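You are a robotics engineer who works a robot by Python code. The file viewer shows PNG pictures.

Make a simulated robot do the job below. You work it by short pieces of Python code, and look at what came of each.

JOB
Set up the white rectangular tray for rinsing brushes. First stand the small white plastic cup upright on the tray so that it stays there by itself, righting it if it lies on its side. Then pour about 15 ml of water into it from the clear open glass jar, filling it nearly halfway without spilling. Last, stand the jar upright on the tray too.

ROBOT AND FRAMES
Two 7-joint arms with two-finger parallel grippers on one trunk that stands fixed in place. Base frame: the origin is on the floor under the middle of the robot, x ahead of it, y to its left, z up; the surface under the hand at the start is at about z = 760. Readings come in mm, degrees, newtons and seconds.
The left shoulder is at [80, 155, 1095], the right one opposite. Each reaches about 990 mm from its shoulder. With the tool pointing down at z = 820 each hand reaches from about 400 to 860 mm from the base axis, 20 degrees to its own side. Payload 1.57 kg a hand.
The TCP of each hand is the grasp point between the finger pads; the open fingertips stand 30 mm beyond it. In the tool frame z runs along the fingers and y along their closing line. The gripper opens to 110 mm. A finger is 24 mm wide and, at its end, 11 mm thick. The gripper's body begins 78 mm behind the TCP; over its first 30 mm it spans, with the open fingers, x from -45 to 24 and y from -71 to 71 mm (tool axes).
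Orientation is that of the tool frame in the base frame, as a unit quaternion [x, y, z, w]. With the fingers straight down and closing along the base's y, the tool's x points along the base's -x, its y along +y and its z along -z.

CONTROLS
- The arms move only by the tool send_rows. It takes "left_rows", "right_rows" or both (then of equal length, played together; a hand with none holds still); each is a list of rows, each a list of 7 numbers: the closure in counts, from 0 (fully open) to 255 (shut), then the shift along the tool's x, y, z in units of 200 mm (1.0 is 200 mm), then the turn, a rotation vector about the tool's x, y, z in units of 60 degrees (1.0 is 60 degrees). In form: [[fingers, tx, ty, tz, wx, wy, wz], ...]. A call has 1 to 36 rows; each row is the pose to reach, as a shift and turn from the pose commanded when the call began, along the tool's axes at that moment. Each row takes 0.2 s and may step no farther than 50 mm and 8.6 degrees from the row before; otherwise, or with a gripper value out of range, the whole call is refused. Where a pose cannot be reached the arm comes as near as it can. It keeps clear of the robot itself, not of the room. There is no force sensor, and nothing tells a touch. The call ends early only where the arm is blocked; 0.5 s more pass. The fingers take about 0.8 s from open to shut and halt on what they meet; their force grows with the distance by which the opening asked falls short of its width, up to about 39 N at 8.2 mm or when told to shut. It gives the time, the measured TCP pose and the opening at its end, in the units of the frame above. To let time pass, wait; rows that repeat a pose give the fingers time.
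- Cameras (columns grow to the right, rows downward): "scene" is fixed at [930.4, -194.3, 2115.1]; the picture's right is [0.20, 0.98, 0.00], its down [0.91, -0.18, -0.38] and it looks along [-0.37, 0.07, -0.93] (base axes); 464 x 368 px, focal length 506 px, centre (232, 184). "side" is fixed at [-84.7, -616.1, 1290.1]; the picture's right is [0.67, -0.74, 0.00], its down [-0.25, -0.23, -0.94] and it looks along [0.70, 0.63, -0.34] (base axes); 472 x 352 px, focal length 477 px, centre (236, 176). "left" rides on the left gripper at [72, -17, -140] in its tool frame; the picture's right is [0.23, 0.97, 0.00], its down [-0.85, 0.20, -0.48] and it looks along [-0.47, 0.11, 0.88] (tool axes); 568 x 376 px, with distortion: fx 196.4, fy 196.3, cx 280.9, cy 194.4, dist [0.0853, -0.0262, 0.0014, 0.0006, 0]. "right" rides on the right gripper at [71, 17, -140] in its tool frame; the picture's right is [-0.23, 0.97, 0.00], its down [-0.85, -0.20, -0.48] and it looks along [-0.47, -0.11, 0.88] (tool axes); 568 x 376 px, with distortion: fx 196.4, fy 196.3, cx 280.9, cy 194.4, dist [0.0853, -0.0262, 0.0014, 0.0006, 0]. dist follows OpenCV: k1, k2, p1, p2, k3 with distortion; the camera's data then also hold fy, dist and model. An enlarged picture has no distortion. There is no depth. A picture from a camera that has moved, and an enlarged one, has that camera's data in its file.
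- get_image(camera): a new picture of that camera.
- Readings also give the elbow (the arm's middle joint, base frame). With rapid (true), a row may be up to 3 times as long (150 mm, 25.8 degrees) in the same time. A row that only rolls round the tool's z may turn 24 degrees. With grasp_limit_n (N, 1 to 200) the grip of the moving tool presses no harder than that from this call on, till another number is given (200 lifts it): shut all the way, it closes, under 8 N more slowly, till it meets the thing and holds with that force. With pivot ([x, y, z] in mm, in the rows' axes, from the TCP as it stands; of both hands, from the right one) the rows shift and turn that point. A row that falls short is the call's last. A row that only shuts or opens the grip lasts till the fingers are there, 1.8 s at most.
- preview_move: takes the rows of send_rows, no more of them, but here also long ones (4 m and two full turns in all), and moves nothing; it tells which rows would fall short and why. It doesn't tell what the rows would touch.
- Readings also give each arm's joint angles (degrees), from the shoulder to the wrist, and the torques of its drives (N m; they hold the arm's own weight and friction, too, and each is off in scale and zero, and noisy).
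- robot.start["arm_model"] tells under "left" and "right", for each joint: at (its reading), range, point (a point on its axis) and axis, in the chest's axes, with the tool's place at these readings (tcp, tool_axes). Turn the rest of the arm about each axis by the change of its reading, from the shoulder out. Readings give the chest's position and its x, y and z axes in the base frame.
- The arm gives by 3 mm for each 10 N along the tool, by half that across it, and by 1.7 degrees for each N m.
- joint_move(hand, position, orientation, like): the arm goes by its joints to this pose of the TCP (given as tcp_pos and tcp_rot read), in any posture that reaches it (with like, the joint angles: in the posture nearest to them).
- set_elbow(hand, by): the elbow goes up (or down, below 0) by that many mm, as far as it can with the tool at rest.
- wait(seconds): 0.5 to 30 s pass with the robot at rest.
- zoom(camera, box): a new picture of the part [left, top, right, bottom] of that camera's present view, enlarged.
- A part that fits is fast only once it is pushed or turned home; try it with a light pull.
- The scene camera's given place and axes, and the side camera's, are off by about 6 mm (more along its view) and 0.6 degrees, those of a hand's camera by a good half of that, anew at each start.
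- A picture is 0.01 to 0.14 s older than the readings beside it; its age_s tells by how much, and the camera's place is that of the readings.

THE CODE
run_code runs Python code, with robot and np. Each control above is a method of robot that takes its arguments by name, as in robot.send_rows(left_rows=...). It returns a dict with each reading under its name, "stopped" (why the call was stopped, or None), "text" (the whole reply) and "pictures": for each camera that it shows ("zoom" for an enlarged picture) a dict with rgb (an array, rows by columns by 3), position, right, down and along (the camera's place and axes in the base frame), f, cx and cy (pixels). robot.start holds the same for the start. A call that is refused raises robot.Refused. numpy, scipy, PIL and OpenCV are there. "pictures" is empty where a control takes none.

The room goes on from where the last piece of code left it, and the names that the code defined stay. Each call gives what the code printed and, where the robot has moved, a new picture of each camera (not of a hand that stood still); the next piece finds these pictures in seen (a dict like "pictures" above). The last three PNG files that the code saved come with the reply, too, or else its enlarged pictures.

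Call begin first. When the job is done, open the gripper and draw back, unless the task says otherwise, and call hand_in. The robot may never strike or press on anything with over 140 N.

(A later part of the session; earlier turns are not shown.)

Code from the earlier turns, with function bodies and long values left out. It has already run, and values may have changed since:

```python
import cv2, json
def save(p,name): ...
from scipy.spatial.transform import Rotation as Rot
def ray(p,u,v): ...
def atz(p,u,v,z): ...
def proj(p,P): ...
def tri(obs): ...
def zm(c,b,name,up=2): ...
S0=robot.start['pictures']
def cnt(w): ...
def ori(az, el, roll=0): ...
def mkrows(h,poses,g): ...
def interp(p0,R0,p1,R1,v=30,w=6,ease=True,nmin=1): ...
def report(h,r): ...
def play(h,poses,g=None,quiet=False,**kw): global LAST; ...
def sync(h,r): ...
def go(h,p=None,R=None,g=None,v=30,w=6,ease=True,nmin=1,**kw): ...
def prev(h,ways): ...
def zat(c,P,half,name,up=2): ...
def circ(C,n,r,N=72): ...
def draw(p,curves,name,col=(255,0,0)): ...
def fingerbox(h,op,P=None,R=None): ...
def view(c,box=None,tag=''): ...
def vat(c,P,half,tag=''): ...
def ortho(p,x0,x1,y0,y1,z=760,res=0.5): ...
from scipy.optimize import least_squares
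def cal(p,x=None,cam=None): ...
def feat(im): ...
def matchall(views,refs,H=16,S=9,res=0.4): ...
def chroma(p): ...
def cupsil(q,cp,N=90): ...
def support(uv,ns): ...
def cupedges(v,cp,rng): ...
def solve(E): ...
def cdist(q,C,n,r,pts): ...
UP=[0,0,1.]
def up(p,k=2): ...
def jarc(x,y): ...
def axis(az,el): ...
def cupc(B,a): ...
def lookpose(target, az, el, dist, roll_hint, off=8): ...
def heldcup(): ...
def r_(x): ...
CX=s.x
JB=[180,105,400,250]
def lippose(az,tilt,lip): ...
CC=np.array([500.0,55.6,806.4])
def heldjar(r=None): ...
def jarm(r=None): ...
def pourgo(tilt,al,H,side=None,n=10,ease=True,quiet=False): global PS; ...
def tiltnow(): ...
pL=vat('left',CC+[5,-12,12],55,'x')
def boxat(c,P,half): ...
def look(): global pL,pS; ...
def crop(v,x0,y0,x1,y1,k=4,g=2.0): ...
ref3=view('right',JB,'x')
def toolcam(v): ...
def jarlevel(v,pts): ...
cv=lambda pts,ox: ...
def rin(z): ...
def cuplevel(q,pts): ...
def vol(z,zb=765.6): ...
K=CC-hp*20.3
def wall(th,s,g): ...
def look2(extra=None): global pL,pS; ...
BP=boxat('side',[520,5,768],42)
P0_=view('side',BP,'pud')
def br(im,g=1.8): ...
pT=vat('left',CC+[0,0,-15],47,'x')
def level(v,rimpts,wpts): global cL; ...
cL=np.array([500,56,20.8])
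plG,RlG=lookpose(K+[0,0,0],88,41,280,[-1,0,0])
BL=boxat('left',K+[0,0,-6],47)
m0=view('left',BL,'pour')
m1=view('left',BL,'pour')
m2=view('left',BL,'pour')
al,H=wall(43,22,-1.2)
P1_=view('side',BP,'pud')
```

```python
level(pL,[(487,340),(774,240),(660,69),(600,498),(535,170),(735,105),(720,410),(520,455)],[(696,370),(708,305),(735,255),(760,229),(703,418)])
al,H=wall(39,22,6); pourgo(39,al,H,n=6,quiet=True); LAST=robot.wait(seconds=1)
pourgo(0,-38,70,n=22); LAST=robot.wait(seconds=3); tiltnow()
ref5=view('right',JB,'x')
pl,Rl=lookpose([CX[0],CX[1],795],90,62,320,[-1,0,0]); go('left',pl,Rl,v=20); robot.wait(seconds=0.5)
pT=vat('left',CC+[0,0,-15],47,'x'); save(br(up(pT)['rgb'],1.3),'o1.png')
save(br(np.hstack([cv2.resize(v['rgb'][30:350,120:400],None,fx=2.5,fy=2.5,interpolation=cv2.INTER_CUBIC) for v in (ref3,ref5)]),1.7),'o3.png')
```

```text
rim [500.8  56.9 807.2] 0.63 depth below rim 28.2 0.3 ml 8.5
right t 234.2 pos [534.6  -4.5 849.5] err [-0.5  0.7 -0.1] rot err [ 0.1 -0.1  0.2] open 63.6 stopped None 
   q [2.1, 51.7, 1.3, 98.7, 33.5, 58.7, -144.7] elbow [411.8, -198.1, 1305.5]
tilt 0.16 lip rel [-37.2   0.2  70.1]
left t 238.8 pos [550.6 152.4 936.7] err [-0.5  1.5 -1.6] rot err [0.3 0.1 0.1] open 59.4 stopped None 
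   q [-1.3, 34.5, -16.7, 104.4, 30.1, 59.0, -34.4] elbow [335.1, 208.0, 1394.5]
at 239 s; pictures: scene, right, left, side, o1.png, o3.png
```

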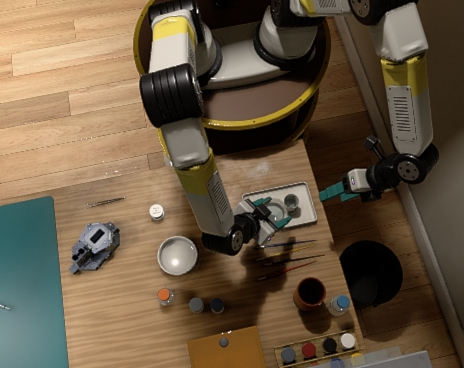

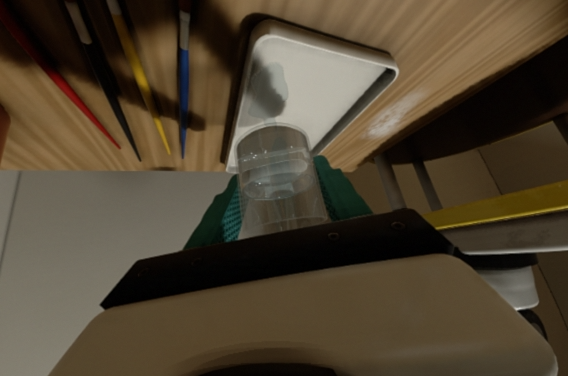

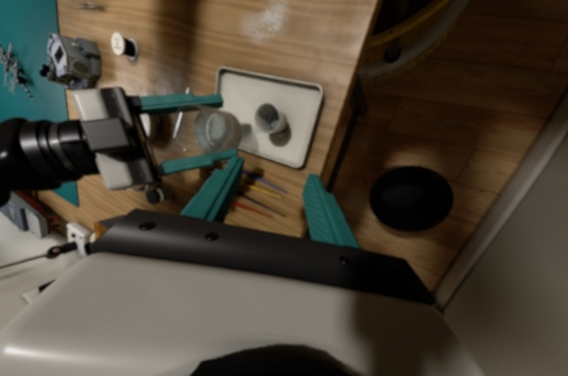

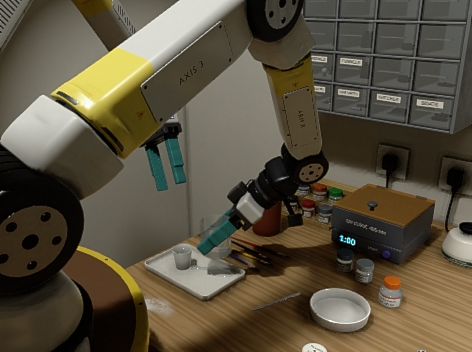

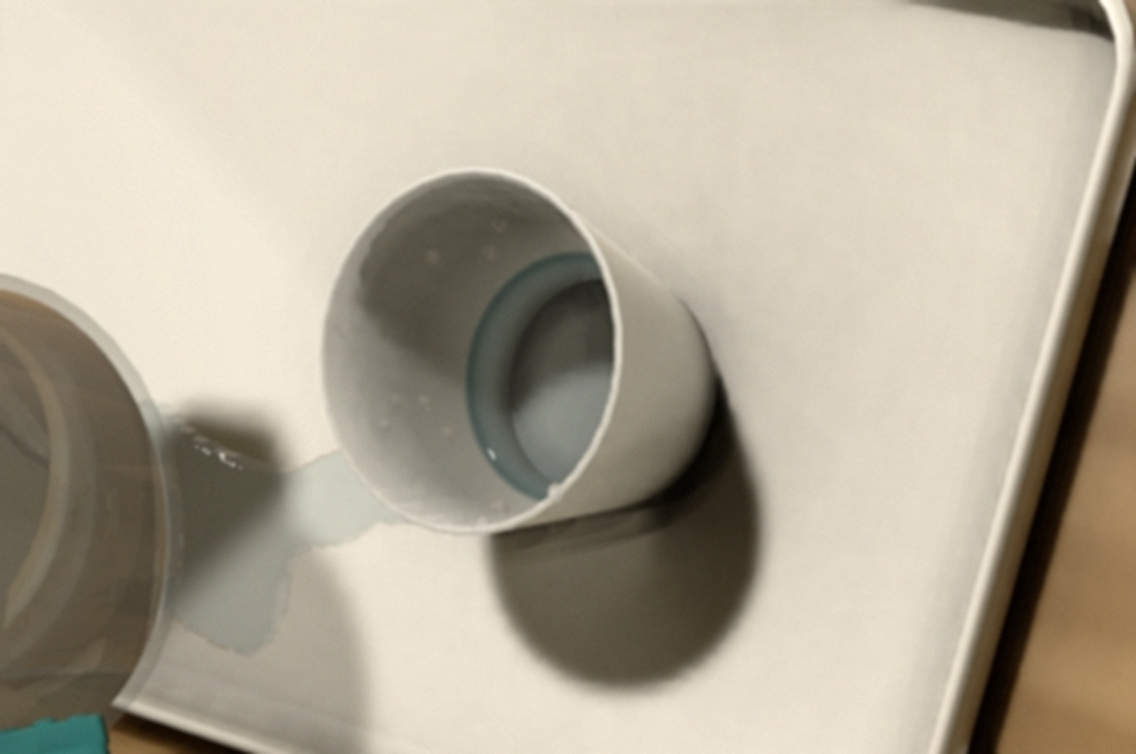

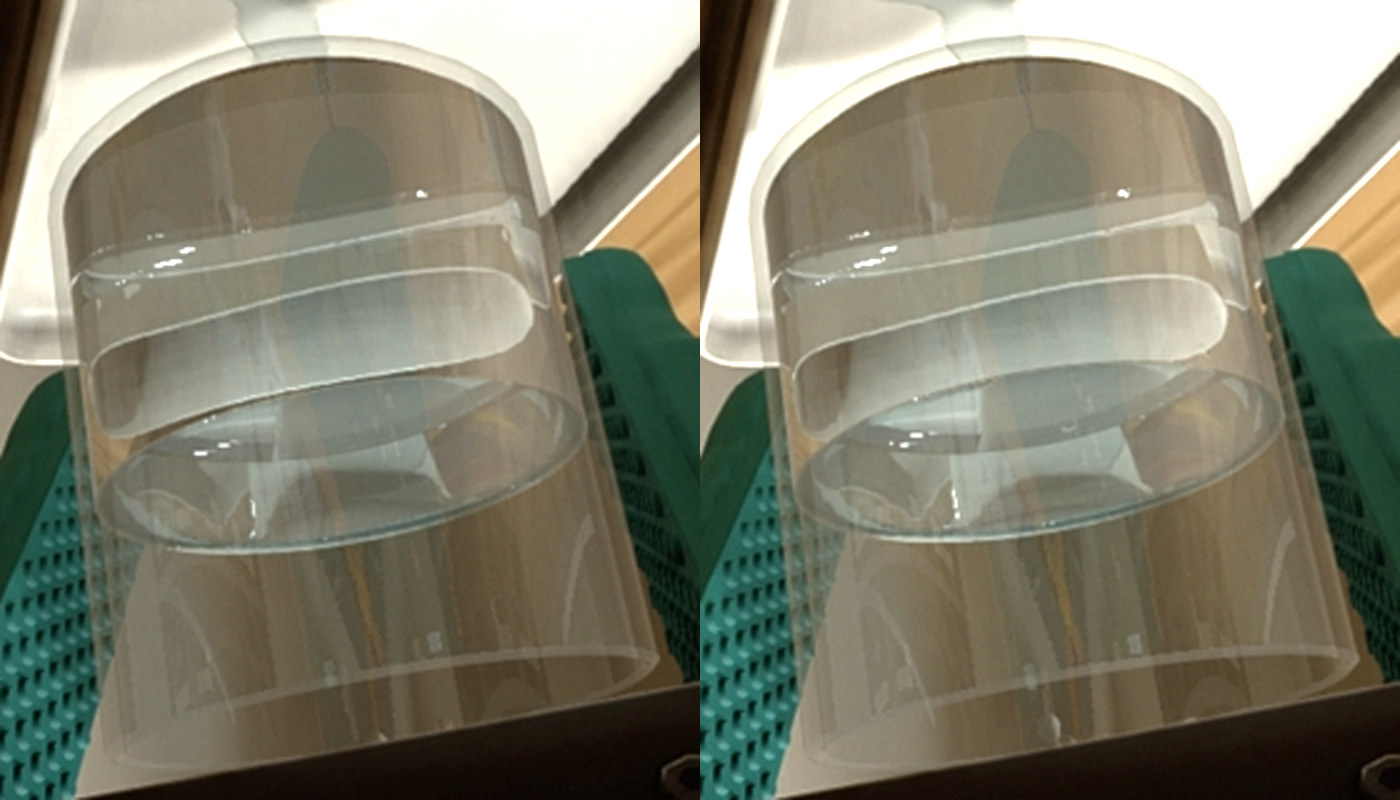

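```python
scc=cal(dict(S0['scene'],cam='scene')); sdc=cal(dict(S0['side'],cam='side'))
print('spool',tri([(scc,157,211),(sdc,315,349)]),'table edge',atz(scc,200,161,760),atz(scc,300,140,760),atz(scc,340,260,760))
JP=np.array([425,-170,759.7]); CP=np.array([655,-145,759.7])
corner=np.array([559,-67,767.]); gripP=np.array([441,26,795.]); Rt=ori(90,90)
def traypose(C,psi,phi,dd=-45):
    d=axis(dd,0); ax=np.cross([0,0,1],d)
    Q=Rot.from_euler('z',psi,degrees=True)*Rot.from_rotvec(ax*np.radians(phi))
    return np.array(C)+Q.apply(gripP-corner),Q*Rt,Q
Cj=JP+[0,0,85]
print(traypose(Cj,-30,70)[2].apply(axis(-45,0))*100)
prev('right',[([470,-100,870],ori(100,45)),(JP+[0,0,44],ori(90,45)),(JP+[0,-60,110],ori(90,45)),([500,56,900],ori(60,90)),([500,56,821],ori(60,90)),([500,56,880],ori(60,90)),(CP+[0,0,57],ori(60,90)),([441,26,900],Rt),(gripP,Rt)])
prev('right',[([441,26,900],Rt)]+[traypose(Cj,-30,ph)[:2] for ph in (0,20,40,60,80)])
```

```text
spool (array([ 442.4, -308.3,  789.5]), [0.2, 0.2]) table edge [ 306.1 -163.3  760. ] [303.1 140.4 760. ] [676.9 151.  760. ]
[  8.9 -33.  -94. ]
every row is in reach
every row is in reach
at 239 s; pictures: scene, side
```

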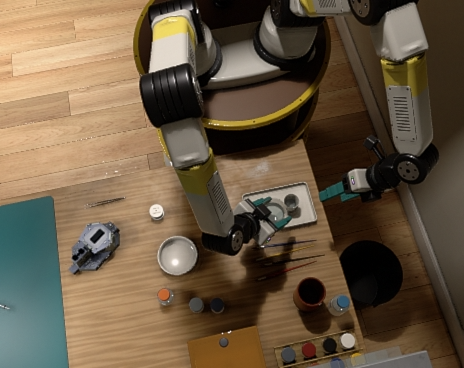

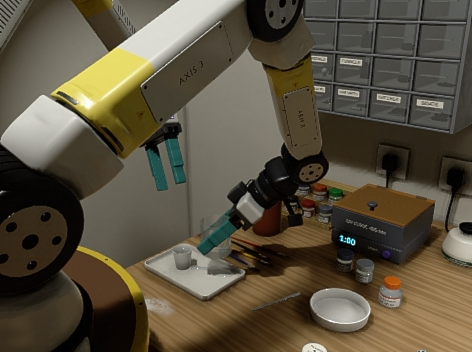

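```python
Rjp=ori(95,45)
go('right',[500,-70,865],ori(110,45),v=10,w=3)
go('right',JP+[0,0,85],Rjp,v=10,w=3)
go('right',JP+[0,0,48],Rjp,v=8); LAST=robot.wait(seconds=0.7); t0=np.array(LAST['right_joint torques'])
ims=[view('right',JB,'x')['rgb']]
for z in (45,42.5):
    go('right',JP+[0,0,z],Rjp,nmin=4); LAST=robot.wait(seconds=0.7); print(np.array(LAST['right_joint torques'])-t0)
    ims.append(view('right',JB,'x')['rgb'])
save(br(np.hstack([im[:,100:450] for im in ims]),1.6),'o1.png')
p=vat('side',JP+[0,0,30],60,'x'); save(br(up(p)['rgb'],1.4),'o2.png')
```

```text
right t 242.7 pos [500.3 -69.2 865.1] err [0.3 0.8 0.1] rot err [0.2 0.1 0.4] open 63.6 stopped None 
   q [9.6, 44.2, -0.5, 110.5, 37.6, 54.6, -149.4] elbow [374.9, -244.9, 1338.5]
right t 246.9 pos [ 425.6 -169.4  844.1] err [ 0.6  0.6 -0.6] rot err [0.  0.3 0.5] open 63.6 stopped None 
   q [25.5, 39.4, -3.6, 125.2, 43.9, 47.7, -163.1] elbow [329.6, -317.8, 1349.2]
right t 248.7 pos [ 426.1 -169.8  806.3] err [ 1.1  0.2 -1.4] rot err [-0.  -0.3 -0.1] open 63.6 stopped None 
   q [36.4, 45.3, 8.2, 123.9, 37.6, 39.4, -159.6] elbow [325.8, -369.1, 1314.3]
right t 250.4 pos [ 425.2 -170.1  804. ] err [ 0.2 -0.1 -0.7] rot err [-0.1 -0.2 -0. ] open 63.6 stopped None 
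   q [39.1, 45.9, 11.3, 123.9, 34.6, 38.0, -157.1] elbow [323.3, -380.0, 1309.6]
[0.  0.1 0.5 0.1 0.  0.  0. ]
right t 252.0 pos [ 426.4 -170.   801.9] err [ 1.4  0.  -0.3] rot err [-0.1 -0.2  0. ] open 63.6 stopped None 
   q [39.1, 46.1, 11.2, 123.8, 34.6, 37.9, -157.1] elbow [324.2, -381.9, 1304.2]
[ 0.9  1.5 -0.6 -0.2 -0.3 -0.6 -0. ]
at 253 s; pictures: scene, right, side, o1.png, o2.png
```

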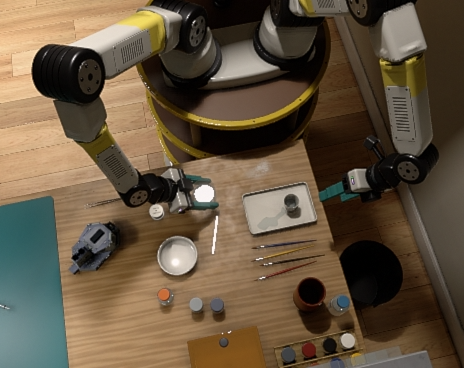

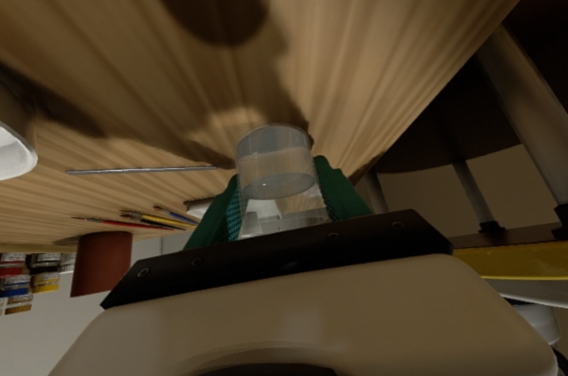

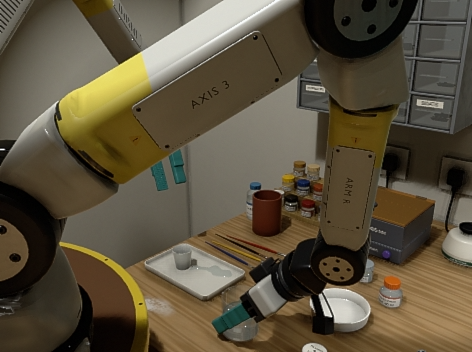

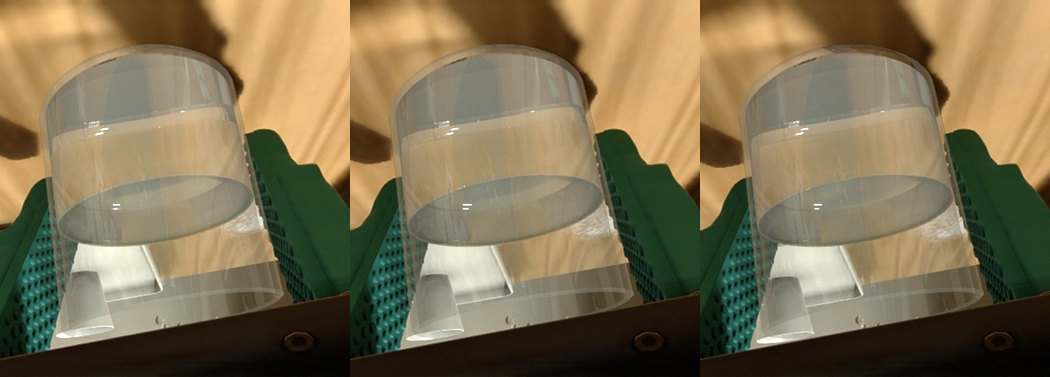

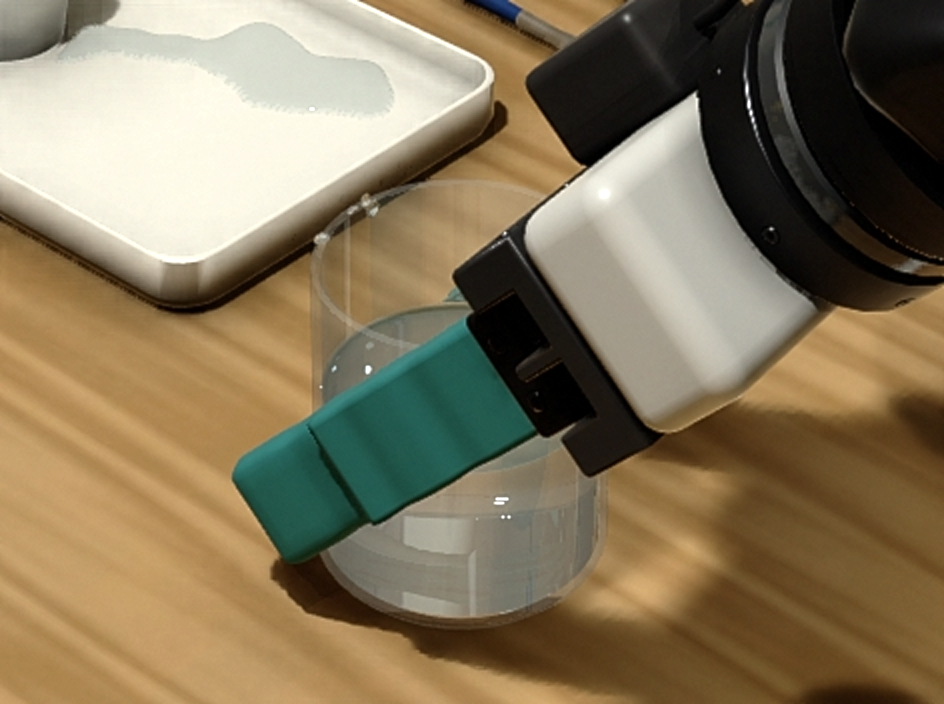

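```python
go('right',g=cnt(70)); go('right',g=cnt(92)); robot.wait(seconds=0.5)
zz=Rjp.apply([0,0,1])
go('right',JP+[0,0,43]-zz*75+[0,0,15],Rjp,v=12)
go('right',JP+[10,-30,190],ori(85,65),v=20)
go('left',[540,230,1000],v=20)
Rc=ori(45,90)
go('right',[500,56,920],Rc,g=cnt(64),v=25)
go('right',[500,56,862],Rc,v=15); LAST=robot.wait(seconds=0.5)
p=vat('right',CC,60,'x'); draw(up(cal(p)),[circ(CC,UP,20.8)]+fingerbox('right',64),'o1')
p=vat('side',CC+[0,0,15],50,'x'); draw(up(cal(p)),[circ(CC,UP,20.8)]+fingerbox('right',64),'o2')
```

```text
right t 253.8 pos [ 424.8 -170.8  802. ] err [-0.2 -0.8 -0.2] rot err [-0.1 -0.  -0.1] open 72.7 stopped None 
   q [38.9, 46.2, 11.1, 123.7, 34.5, 37.8, -156.9] elbow [321.7, -378.2, 1306.1]
right t 254.4 pos [ 424.7 -171.   802.4] err [-0.3 -1.   0.2] rot err [-0.2  0.1 -0.1] open 91.6 stopped None 
   q [38.9, 46.2, 11.1, 123.7, 34.5, 37.9, -156.8] elbow [321.7, -378.2, 1306.1]
right t 257.4 pos [ 429.5 -222.6  870.4] err [-0.1  0.2 -0.3] rot err [-0.2  0.1 -0.1] open 91.6 stopped None 
   q [40.7, 36.6, 8.3, 120.5, 29.0, 50.7, -151.7] elbow [282.1, -369.7, 1354.7]
right t 259.2 pos [ 435.3 -200.1  951. ] err [ 0.3 -0.1  1.3] rot err [-0.1 -0.2  0.4] open 91.6 stopped None 
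   q [25.2, 15.5, 4.7, 130.7, 22.7, 39.5, -124.5] elbow [208.7, -271.6, 1448.0]
left t 261.3 pos [540.8 232.1 999.3] err [ 0.8  2.1 -0.7] rot err [ 0.1  0.  -0. ] open 59.4 stopped None 
   q [3.4, 29.4, -20.9, 99.1, 25.4, 70.7, -36.7] elbow [304.6, 232.4, 1411.5]
right t 265.4 pos [498.3  57.2 921.2] err [-1.7  1.2  1.2] rot err [0.  0.  0.3] open 63.8 stopped None 
   q [-42.6, 34.8, -18.8, 113.6, 3.9, 37.1, -21.8] elbow [275.1, -43.3, 1419.6]
right t 267.1 pos [500.1  56.4 863.1] err [0.1 0.4 1.1] rot err [-0.   0.   0.3] open 63.8 stopped None 
   q [-39.8, 41.2, -16.5, 114.5, 5.2, 29.7, -22.9] elbow [308.4, -26.1, 1391.7]
at 268 s; pictures: scene, right, left, side, o1.png, o2.png
```

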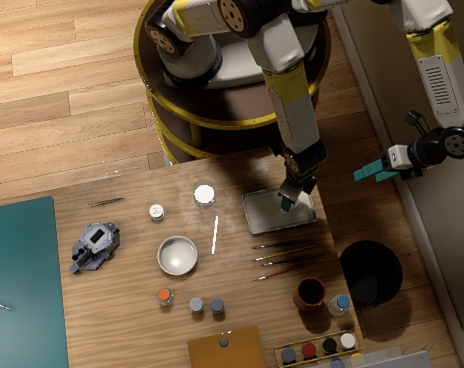

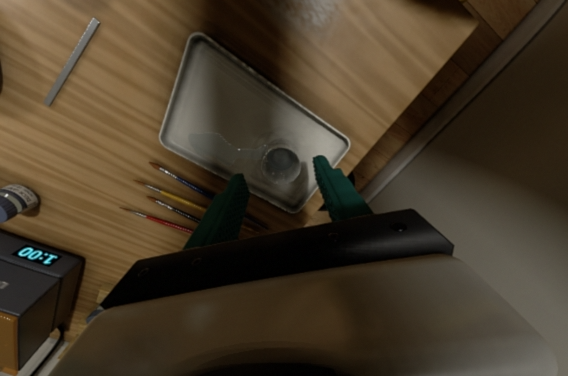

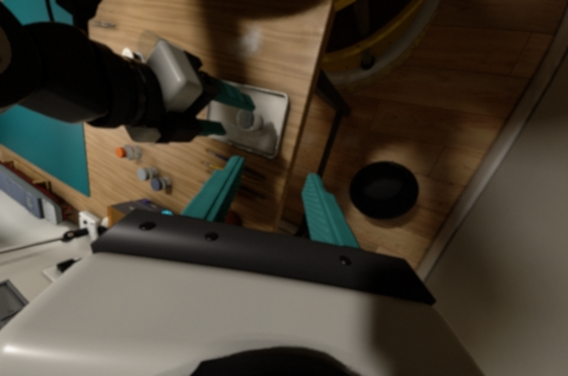

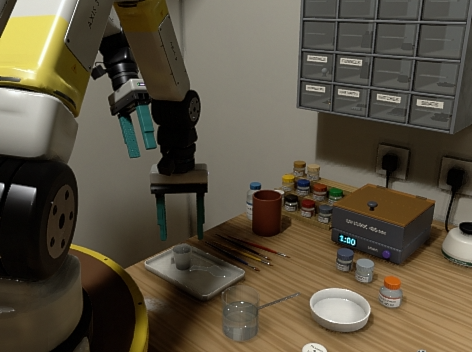

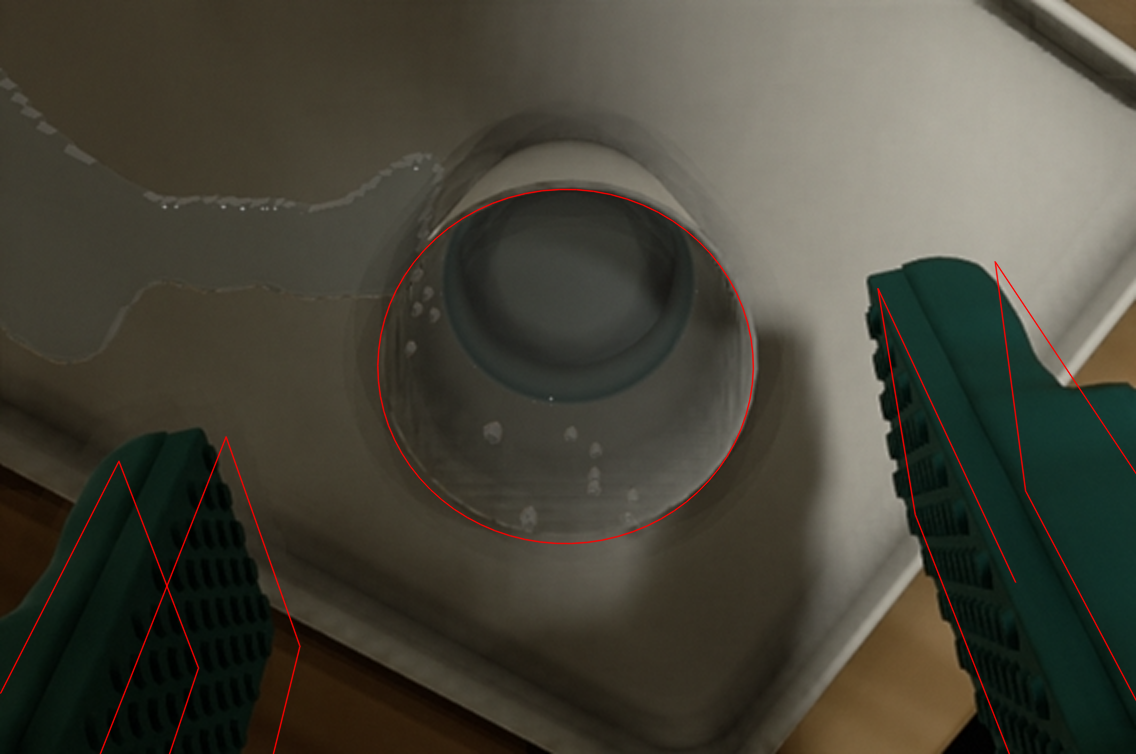

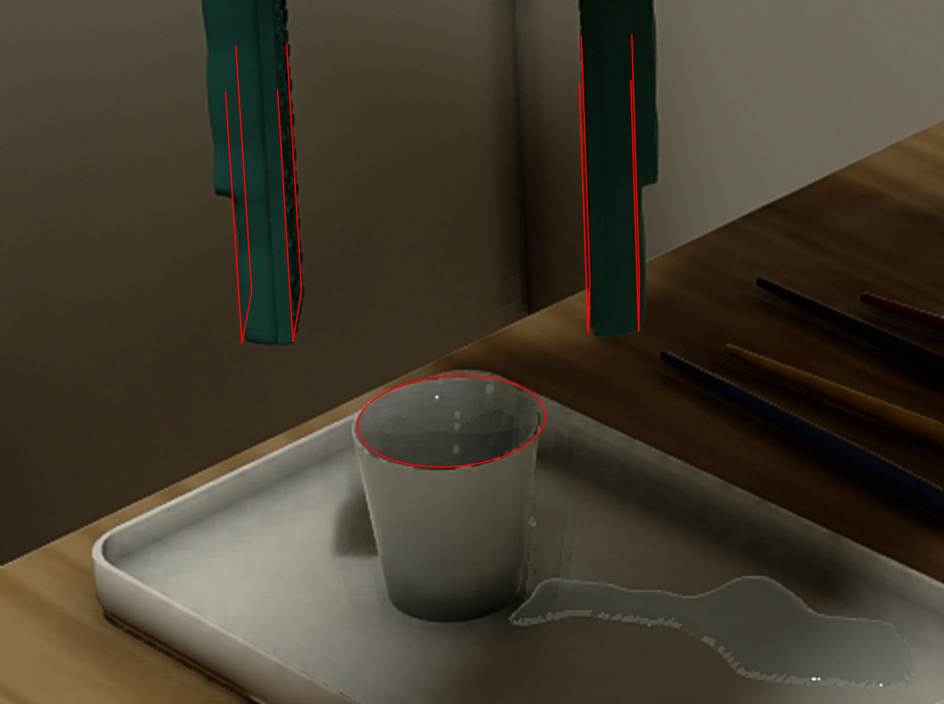

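```python
Tc=np.array([499.0,56.3,818.5])
go('right',Tc,Rc,g=cnt(54),v=8); robot.wait(seconds=0.5)
CB=[215,115,345,201]
i0=view('right',CB,'x')['rgb']
go('right',g=255,grasp_limit_n=4); LAST=robot.wait(seconds=1.0); report('right',LAST); Tc_meas=np.array(LAST['right_tcp_pos'])
i1=view('right',CB,'x')['rgb']
go('right',Tc+[0,0,45],Rc,v=6); LAST=robot.wait(seconds=1.0)
i2=view('right',CB,'x')['rgb']
save(br(np.hstack([im[:,100:470] for im in (i0,i1,i2)]),1.8),'o1.png')
p=vat('side',CC+[0,0,5],50,'x'); save(br(up(p)['rgb'],1.5),'o2.png')
```

```text
right t 269.5 pos [499.3  56.3 818. ] err [ 0.3  0.  -0.5] rot err [-0.1  0.2  0.2] open 53.6 stopped None 
   q [-37.7, 46.5, -14.7, 114.2, 5.8, 24.6, -23.5] elbow [334.2, -14.2, 1364.0]
right t 272.8 pos [499.2  56.3 817.8] err [ 0.2  0.  -0.7] rot err [-0.1  0.1  0.2] open 39.8 stopped None 
   q [-37.8, 46.6, -14.8, 114.3, 5.7, 24.4, -23.3] elbow [333.1, -11.4, 1361.7]
right t 273.8 pos [499.5  55.8 818.3] err [ 0.5 -0.5 -0.2] rot err [0.2 0.2 0.2] open 39.3 stopped None 
   q [-37.3, 46.4, -14.4, 114.4, 5.9, 24.3, -23.7] elbow [331.9, -18.0, 1362.6]
right t 276.7 pos [498.   55.1 862.8] err [-1.  -1.2 -0.7] rot err [0.2 0.2 0.2] open 39.9 stopped None 
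   q [-40.5, 41.2, -17.5, 114.7, 6.9, 29.6, -24.6] elbow [306.0, -24.4, 1388.2]
at 278 s; pictures: scene, right, side, o1.png, o2.png
```

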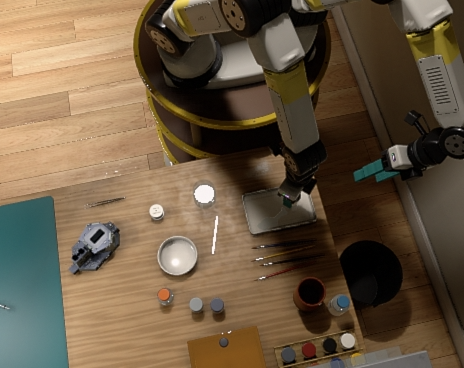

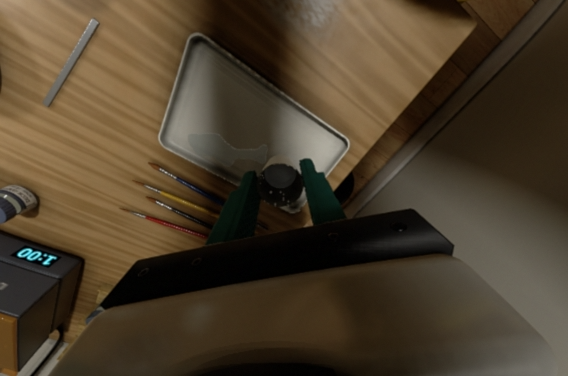

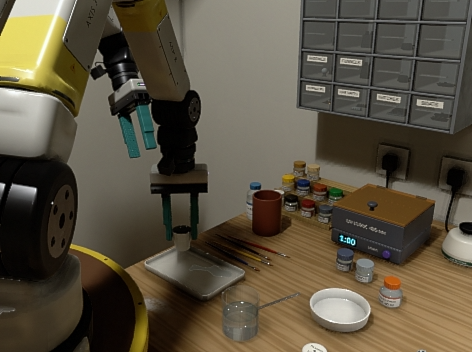

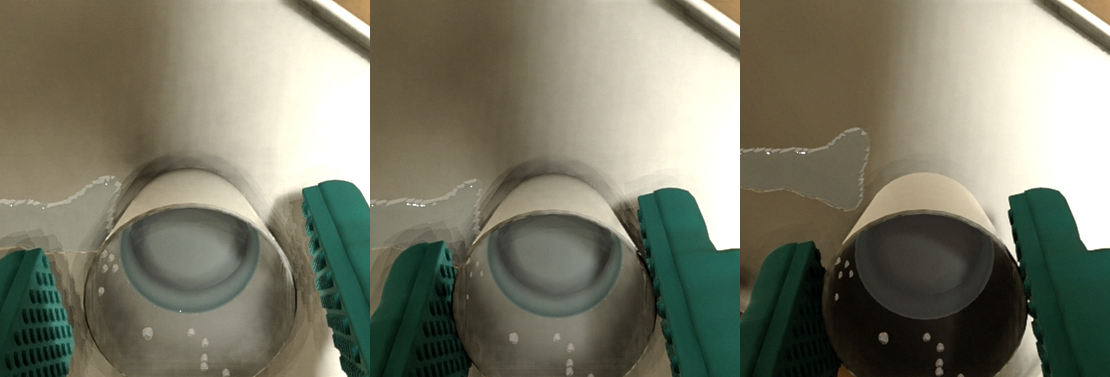

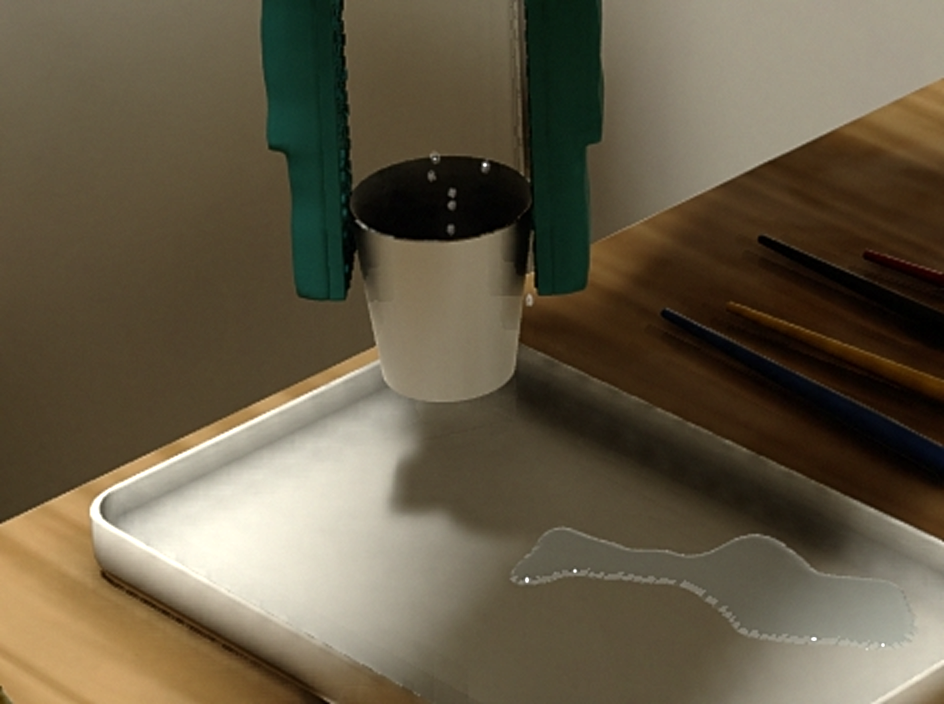

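```python
go('right',[CP[0],CP[1],860],Rc,v=10)
go('right',[CP[0],CP[1],819],Rc,v=6); robot.wait(seconds=0.5)
CB=[215,130,345,216]
ims=[view('right',CB,'x')['rgb']]
for z in (816,814.5,813):
    go('right',[CP[0],CP[1],z],Rc,nmin=3); LAST=robot.wait(seconds=0.5); ims.append(view('right',CB,'x')['rgb'])
    print(cv2.phaseCorrelate(ims[0][170:330,200:370].mean(2),ims[-1][170:330,200:370].mean(2)))
save(br(np.hstack([im[:,130:440] for im in ims]),1.8),'o1.png')
p=vat('side',CP+[0,0,25],40,'x'); save(br(up(p)['rgb'],1.5),'o2.png')
```

```text
right t 285.8 pos [ 654.7 -144.5  860.1] err [-0.3  0.5  0.1] rot err [ 0.1 -0.2  0. ] open 39.9 stopped None 
   q [-11.2, 47.2, -15.0, 92.2, 2.9, 41.4, -46.4] elbow [388.5, -142.3, 1338.2]
right t 288.4 pos [ 656.4 -145.7  819.4] err [ 1.4 -0.7  0.4] rot err [ 0.1 -0.2  0. ] open 39.9 stopped None 
   q [-9.9, 51.4, -14.1, 91.7, 3.2, 37.5, -46.7] elbow [405.6, -141.8, 1313.9]
right t 289.8 pos [ 654.2 -144.7  816. ] err [-0.8  0.3  0. ] rot err [ 0.1 -0.2  0. ] open 39.9 stopped None 
   q [-9.8, 51.6, -14.0, 91.9, 3.2, 37.1, -46.7] elbow [406.3, -143.6, 1311.7]
((0.03614281315320511, -0.019015119915195555), 0.9834775910904752)
right t 291.0 pos [ 655.8 -144.3  816. ] err [0.8 0.7 1.5] rot err [ 0.1 -0.2  0. ] open 39.9 stopped None 
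   q [-9.8, 51.8, -14.0, 91.7, 3.2, 37.2, -46.7] elbow [410.5, -142.2, 1314.9]
((0.01749345957496473, -0.019636813221126204), 0.9894951666851199)
right t 292.4 pos [ 654.1 -143.3  813.9] err [-0.9  1.7  0.9] rot err [ 0.1 -0.2  0. ] open 39.9 stopped None 
   q [-9.8, 51.9, -14.0, 91.7, 3.2, 37.0, -46.6] elbow [409.0, -141.7, 1310.2]
((-0.17712863529014555, -0.24397901869728855), 0.981364401436444)
at 293 s; pictures: scene, right, side, o1.png, o2.png
```

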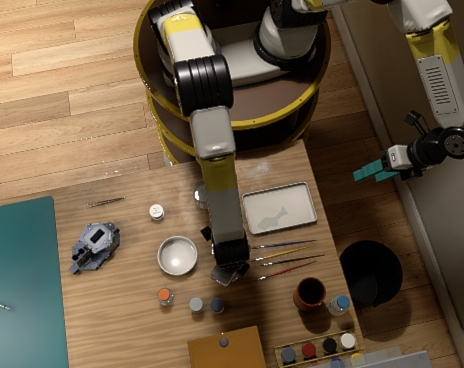

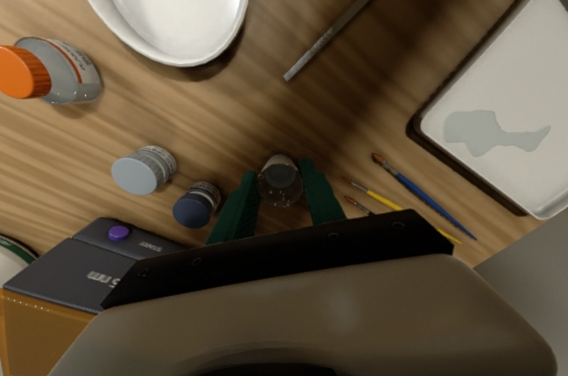

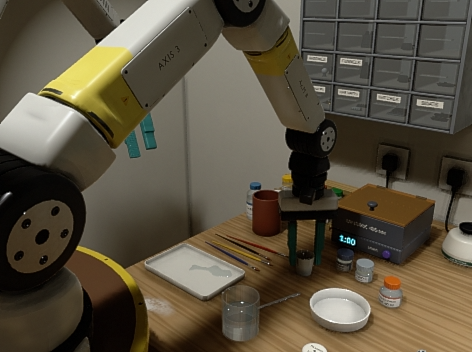

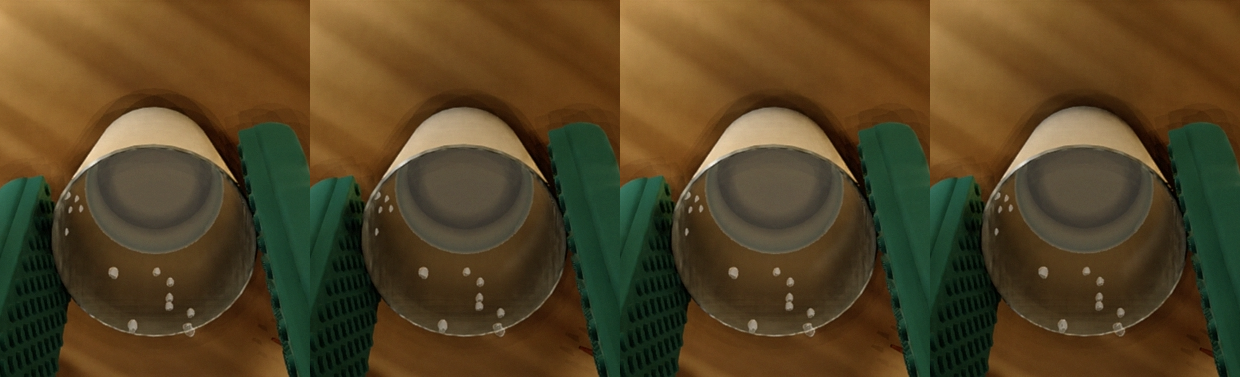

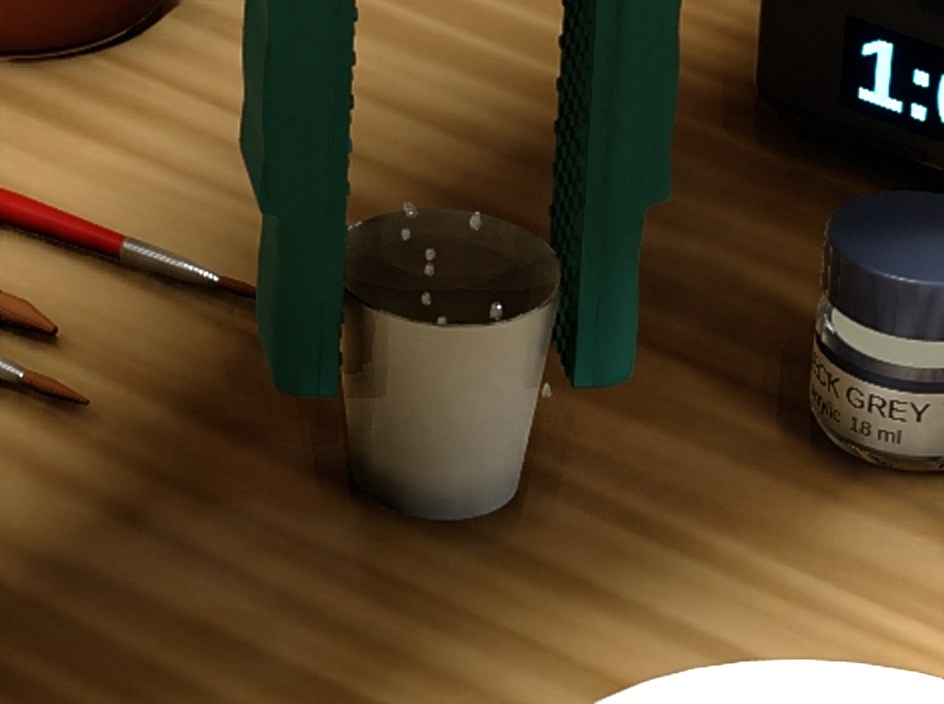

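```python
go('right',[CP[0],CP[1],812.3],Rc,nmin=2,quiet=True)
go('right',g=cnt(48),quiet=True); go('right',g=cnt(62),quiet=True); robot.wait(seconds=0.5)
go('right',[CP[0],CP[1],890],Rc,v=12,quiet=True)
pcup=vat('side',CP+[0,0,25],40,'cup4'); pcup2=vat('right',CP+[0,0,42],48,'cup4')
go('right',[441,26,890],Rt,g=cnt(30),v=25)
go('right',[441,26,825],Rt,v=15); LAST=robot.wait(seconds=0.7)
def rrect(x0,x1,y0,y1,z,r=9):
    pts=[]
    for cx,cy,a0 in ((x1-r,y1-r,0),(x0+r,y1-r,90),(x0+r,y0+r,180),(x1-r,y0+r,270)):
        for a in np.radians(np.linspace(a0,a0+90,8)): pts.append([cx+r*np.cos(a),cy+r*np.sin(a),z])
    return np.array(pts+[pts[0]])
pR=view('right',[120,20,440,232],'tray'); draw(up(cal(pR)),[rrect(439,561,-69,122,773)],'o1')
pS2=vat('side',[490,26,780],62,'tray'); draw(up(cal(pS2)),[rrect(439,561,-69,122,773)]+fingerbox('right',30),'o2')
pR2=vat('right',[441,26,773],48,'tray'); draw(up(cal(pR2)),[rrect(439,561,-69,122,773)]+fingerbox('right',30),'o3')
```

```text
right t 302.2 pos [439.9  27.8 890. ] err [-1.1  1.8  0. ] rot err [-0.1 -0.1  0.2] open 30.6 stopped None 
   q [-32.9, 30.9, -6.5, 126.7, -11.0, 27.0, -53.0] elbow [280.6, -84.3, 1428.0]
right t 304.0 pos [442.2  27.2 825.5] err [1.2 1.2 0.5] rot err [-0.2  0.   0.2] open 30.6 stopped None 
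   q [-32.2, 40.2, -7.2, 126.8, -12.1, 17.6, -51.9] elbow [319.1, -54.3, 1388.8]
at 305 s; pictures: scene, right, side, o1.png, o2.png, o3.png
```

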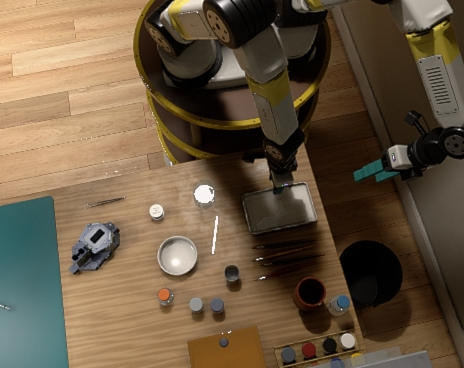

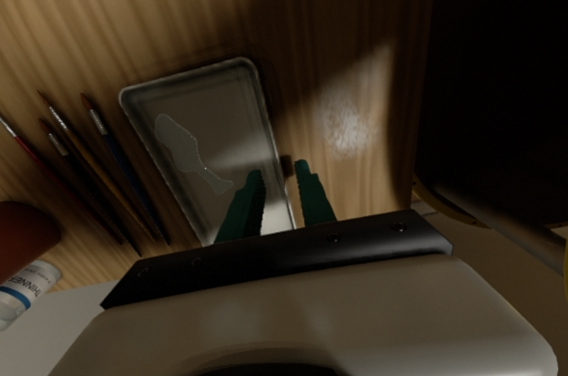

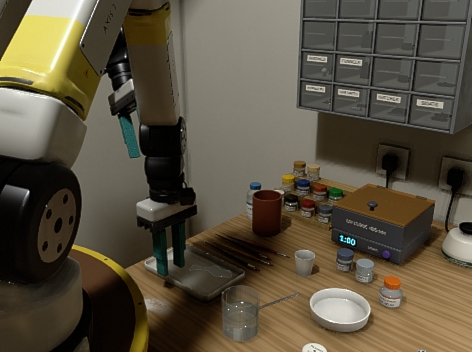

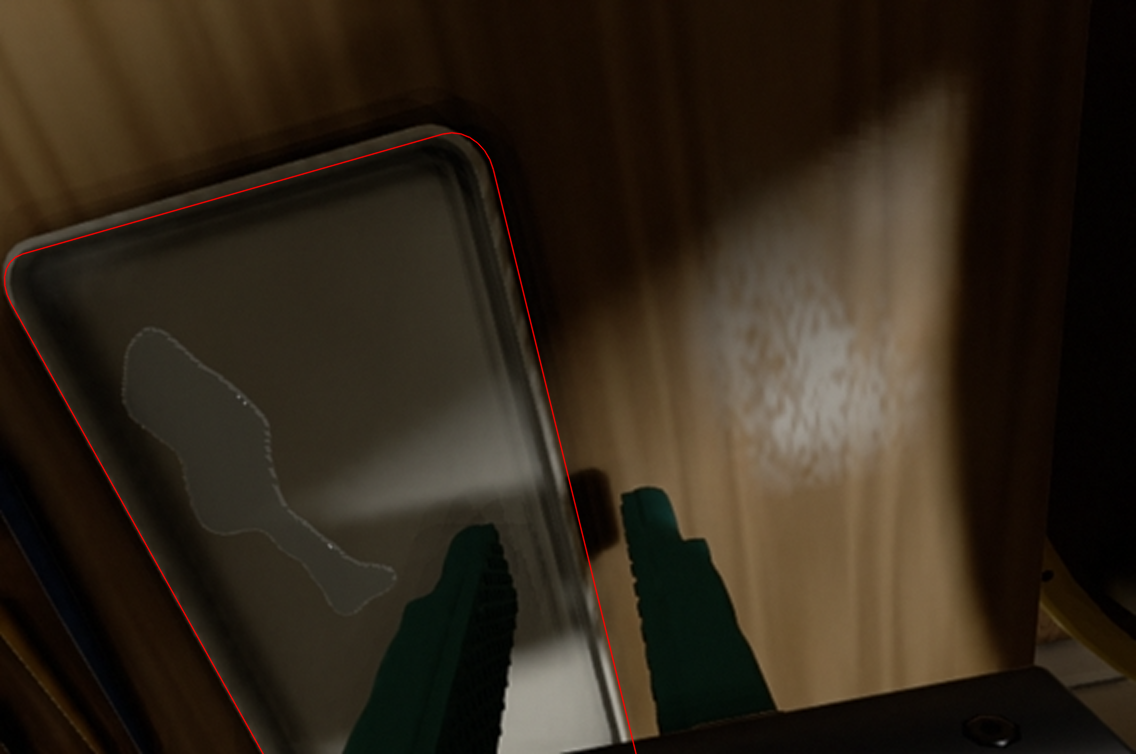

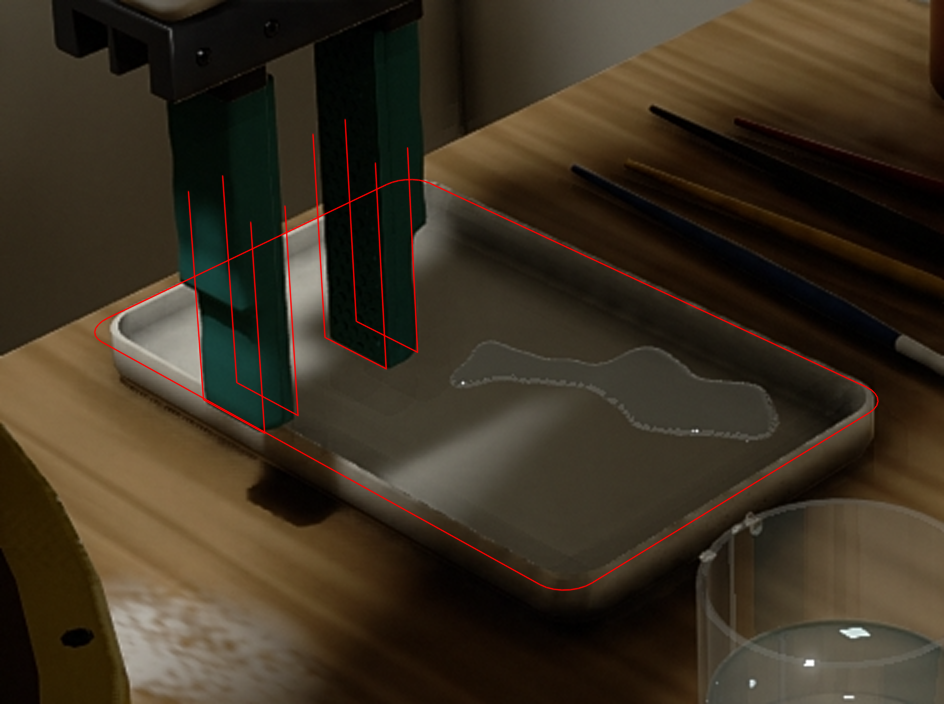

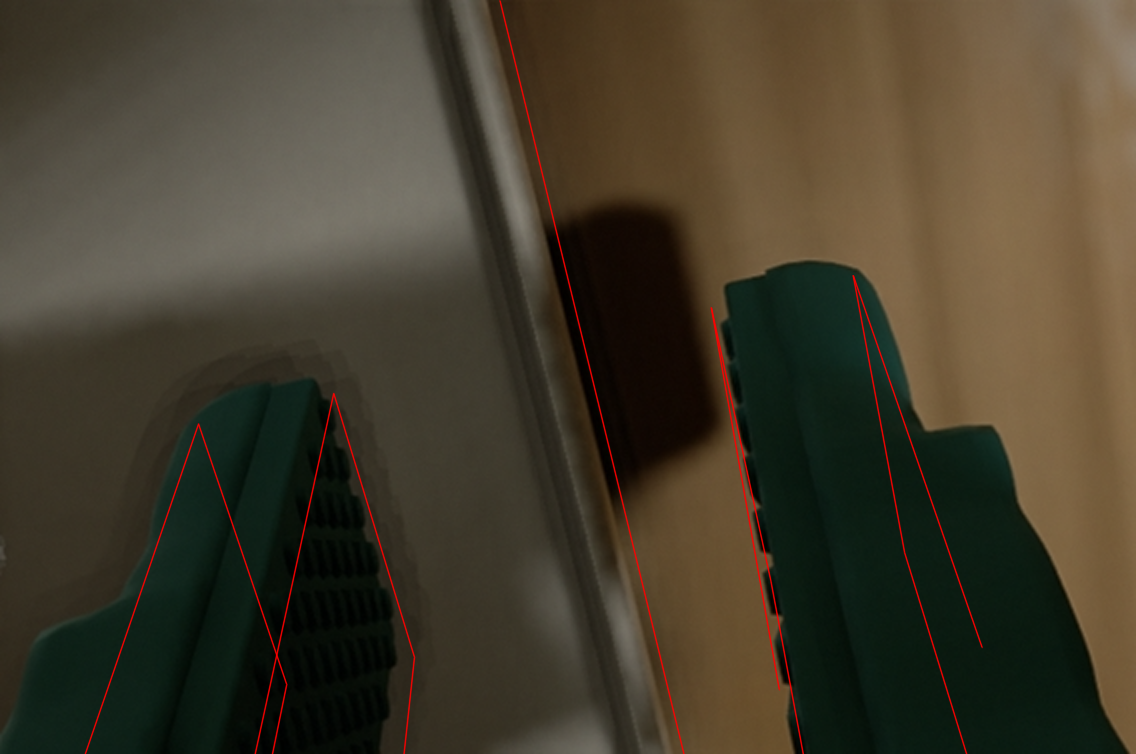

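```python
gripP=np.array([441.4,26,796.0])
go('right',gripP+[-0.5,0,6],Rt,g=cnt(16),v=6,quiet=True); go('right',gripP,Rt,nmin=4); LAST=robot.wait(seconds=0.7); t0=np.array(LAST['right_joint torques']); print(t0)
TB=[100,20,420,232]
k0=view('right',TB,'x')
go('right',g=255,grasp_limit_n=200); LAST=robot.wait(seconds=1.0); report('right',LAST); print(np.array(LAST['right_joint torques'])-t0)
k1=view('right',TB,'x'); SB=boxat('side',[500,26,780],66); s1=view('side',SB,'x')
go('right',gripP+[0,0,6],Rt,nmin=6); LAST=robot.wait(seconds=1.0); report('right',LAST); print(np.array(LAST['right_joint torques'])-t0)
k2=view('right',TB,'x'); s2=view('side',SB,'x')
save(br(np.vstack([np.hstack([k0['rgb'],k1['rgb']]),np.hstack([k2['rgb'],k2['rgb']//2+k1['rgb']//2])]),2.2),'o1.png')
save(br(np.hstack([up(s1)['rgb'][100:650,50:900],up(s2)['rgb'][100:650,50:900]]),2.0),'o2.png')
```

```text
right t 309.3 pos [440.7  26.1 797.2] err [-0.7  0.1  1.2] rot err [-0.1  0.1  0.2] open 16.6 stopped None 
   q [-31.9, 44.5, -7.6, 126.4, -12.6, 13.6, -51.5] elbow [340.4, -39.1, 1368.3]
[ -3.7 -21.7   0.7  -2.8  -0.1   0.    0. ]
right t 310.8 pos [441.   26.  797.4] err [-0.4  0.   1.4] rot err [-0.2  0.2  0.2] open 2.2 stopped None 
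   q [-31.9, 44.4, -7.6, 126.4, -12.7, 13.7, -51.5] elbow [340.4, -39.1, 1368.3]
right t 311.8 pos [441.   25.9 797.3] err [-0.4 -0.1  1.3] rot err [-0.2  0.2  0.2] open 2.2 stopped None 
   q [-31.9, 44.5, -7.6, 126.4, -12.7, 13.7, -51.5] elbow [340.4, -39.1, 1368.3]
[ 0.6  0.2  0.2  0.  -0.   0.  -0.1]
right t 313.3 pos [441.8  27.4 799.7] err [ 0.4  1.4 -2.3] rot err [-0.2  0.2  0.2] open 2.2 stopped None 
   q [-31.9, 43.8, -7.4, 126.3, -12.6, 14.5, -51.5] elbow [337.3, -45.3, 1371.4]
right t 314.6 pos [441.9  27.4 799.7] err [ 0.5  1.4 -2.3] rot err [-0.2  0.2  0.2] open 2.2 stopped None 
   q [-31.9, 43.8, -7.4, 126.3, -12.6, 14.5, -51.5] elbow [339.0, -43.3, 1374.5]
[-0.1 -0.2 -0.4 -0.1 -0.  -0.  -0. ]
at 315 s; pictures: scene, right, side, o1.png, o2.png
```

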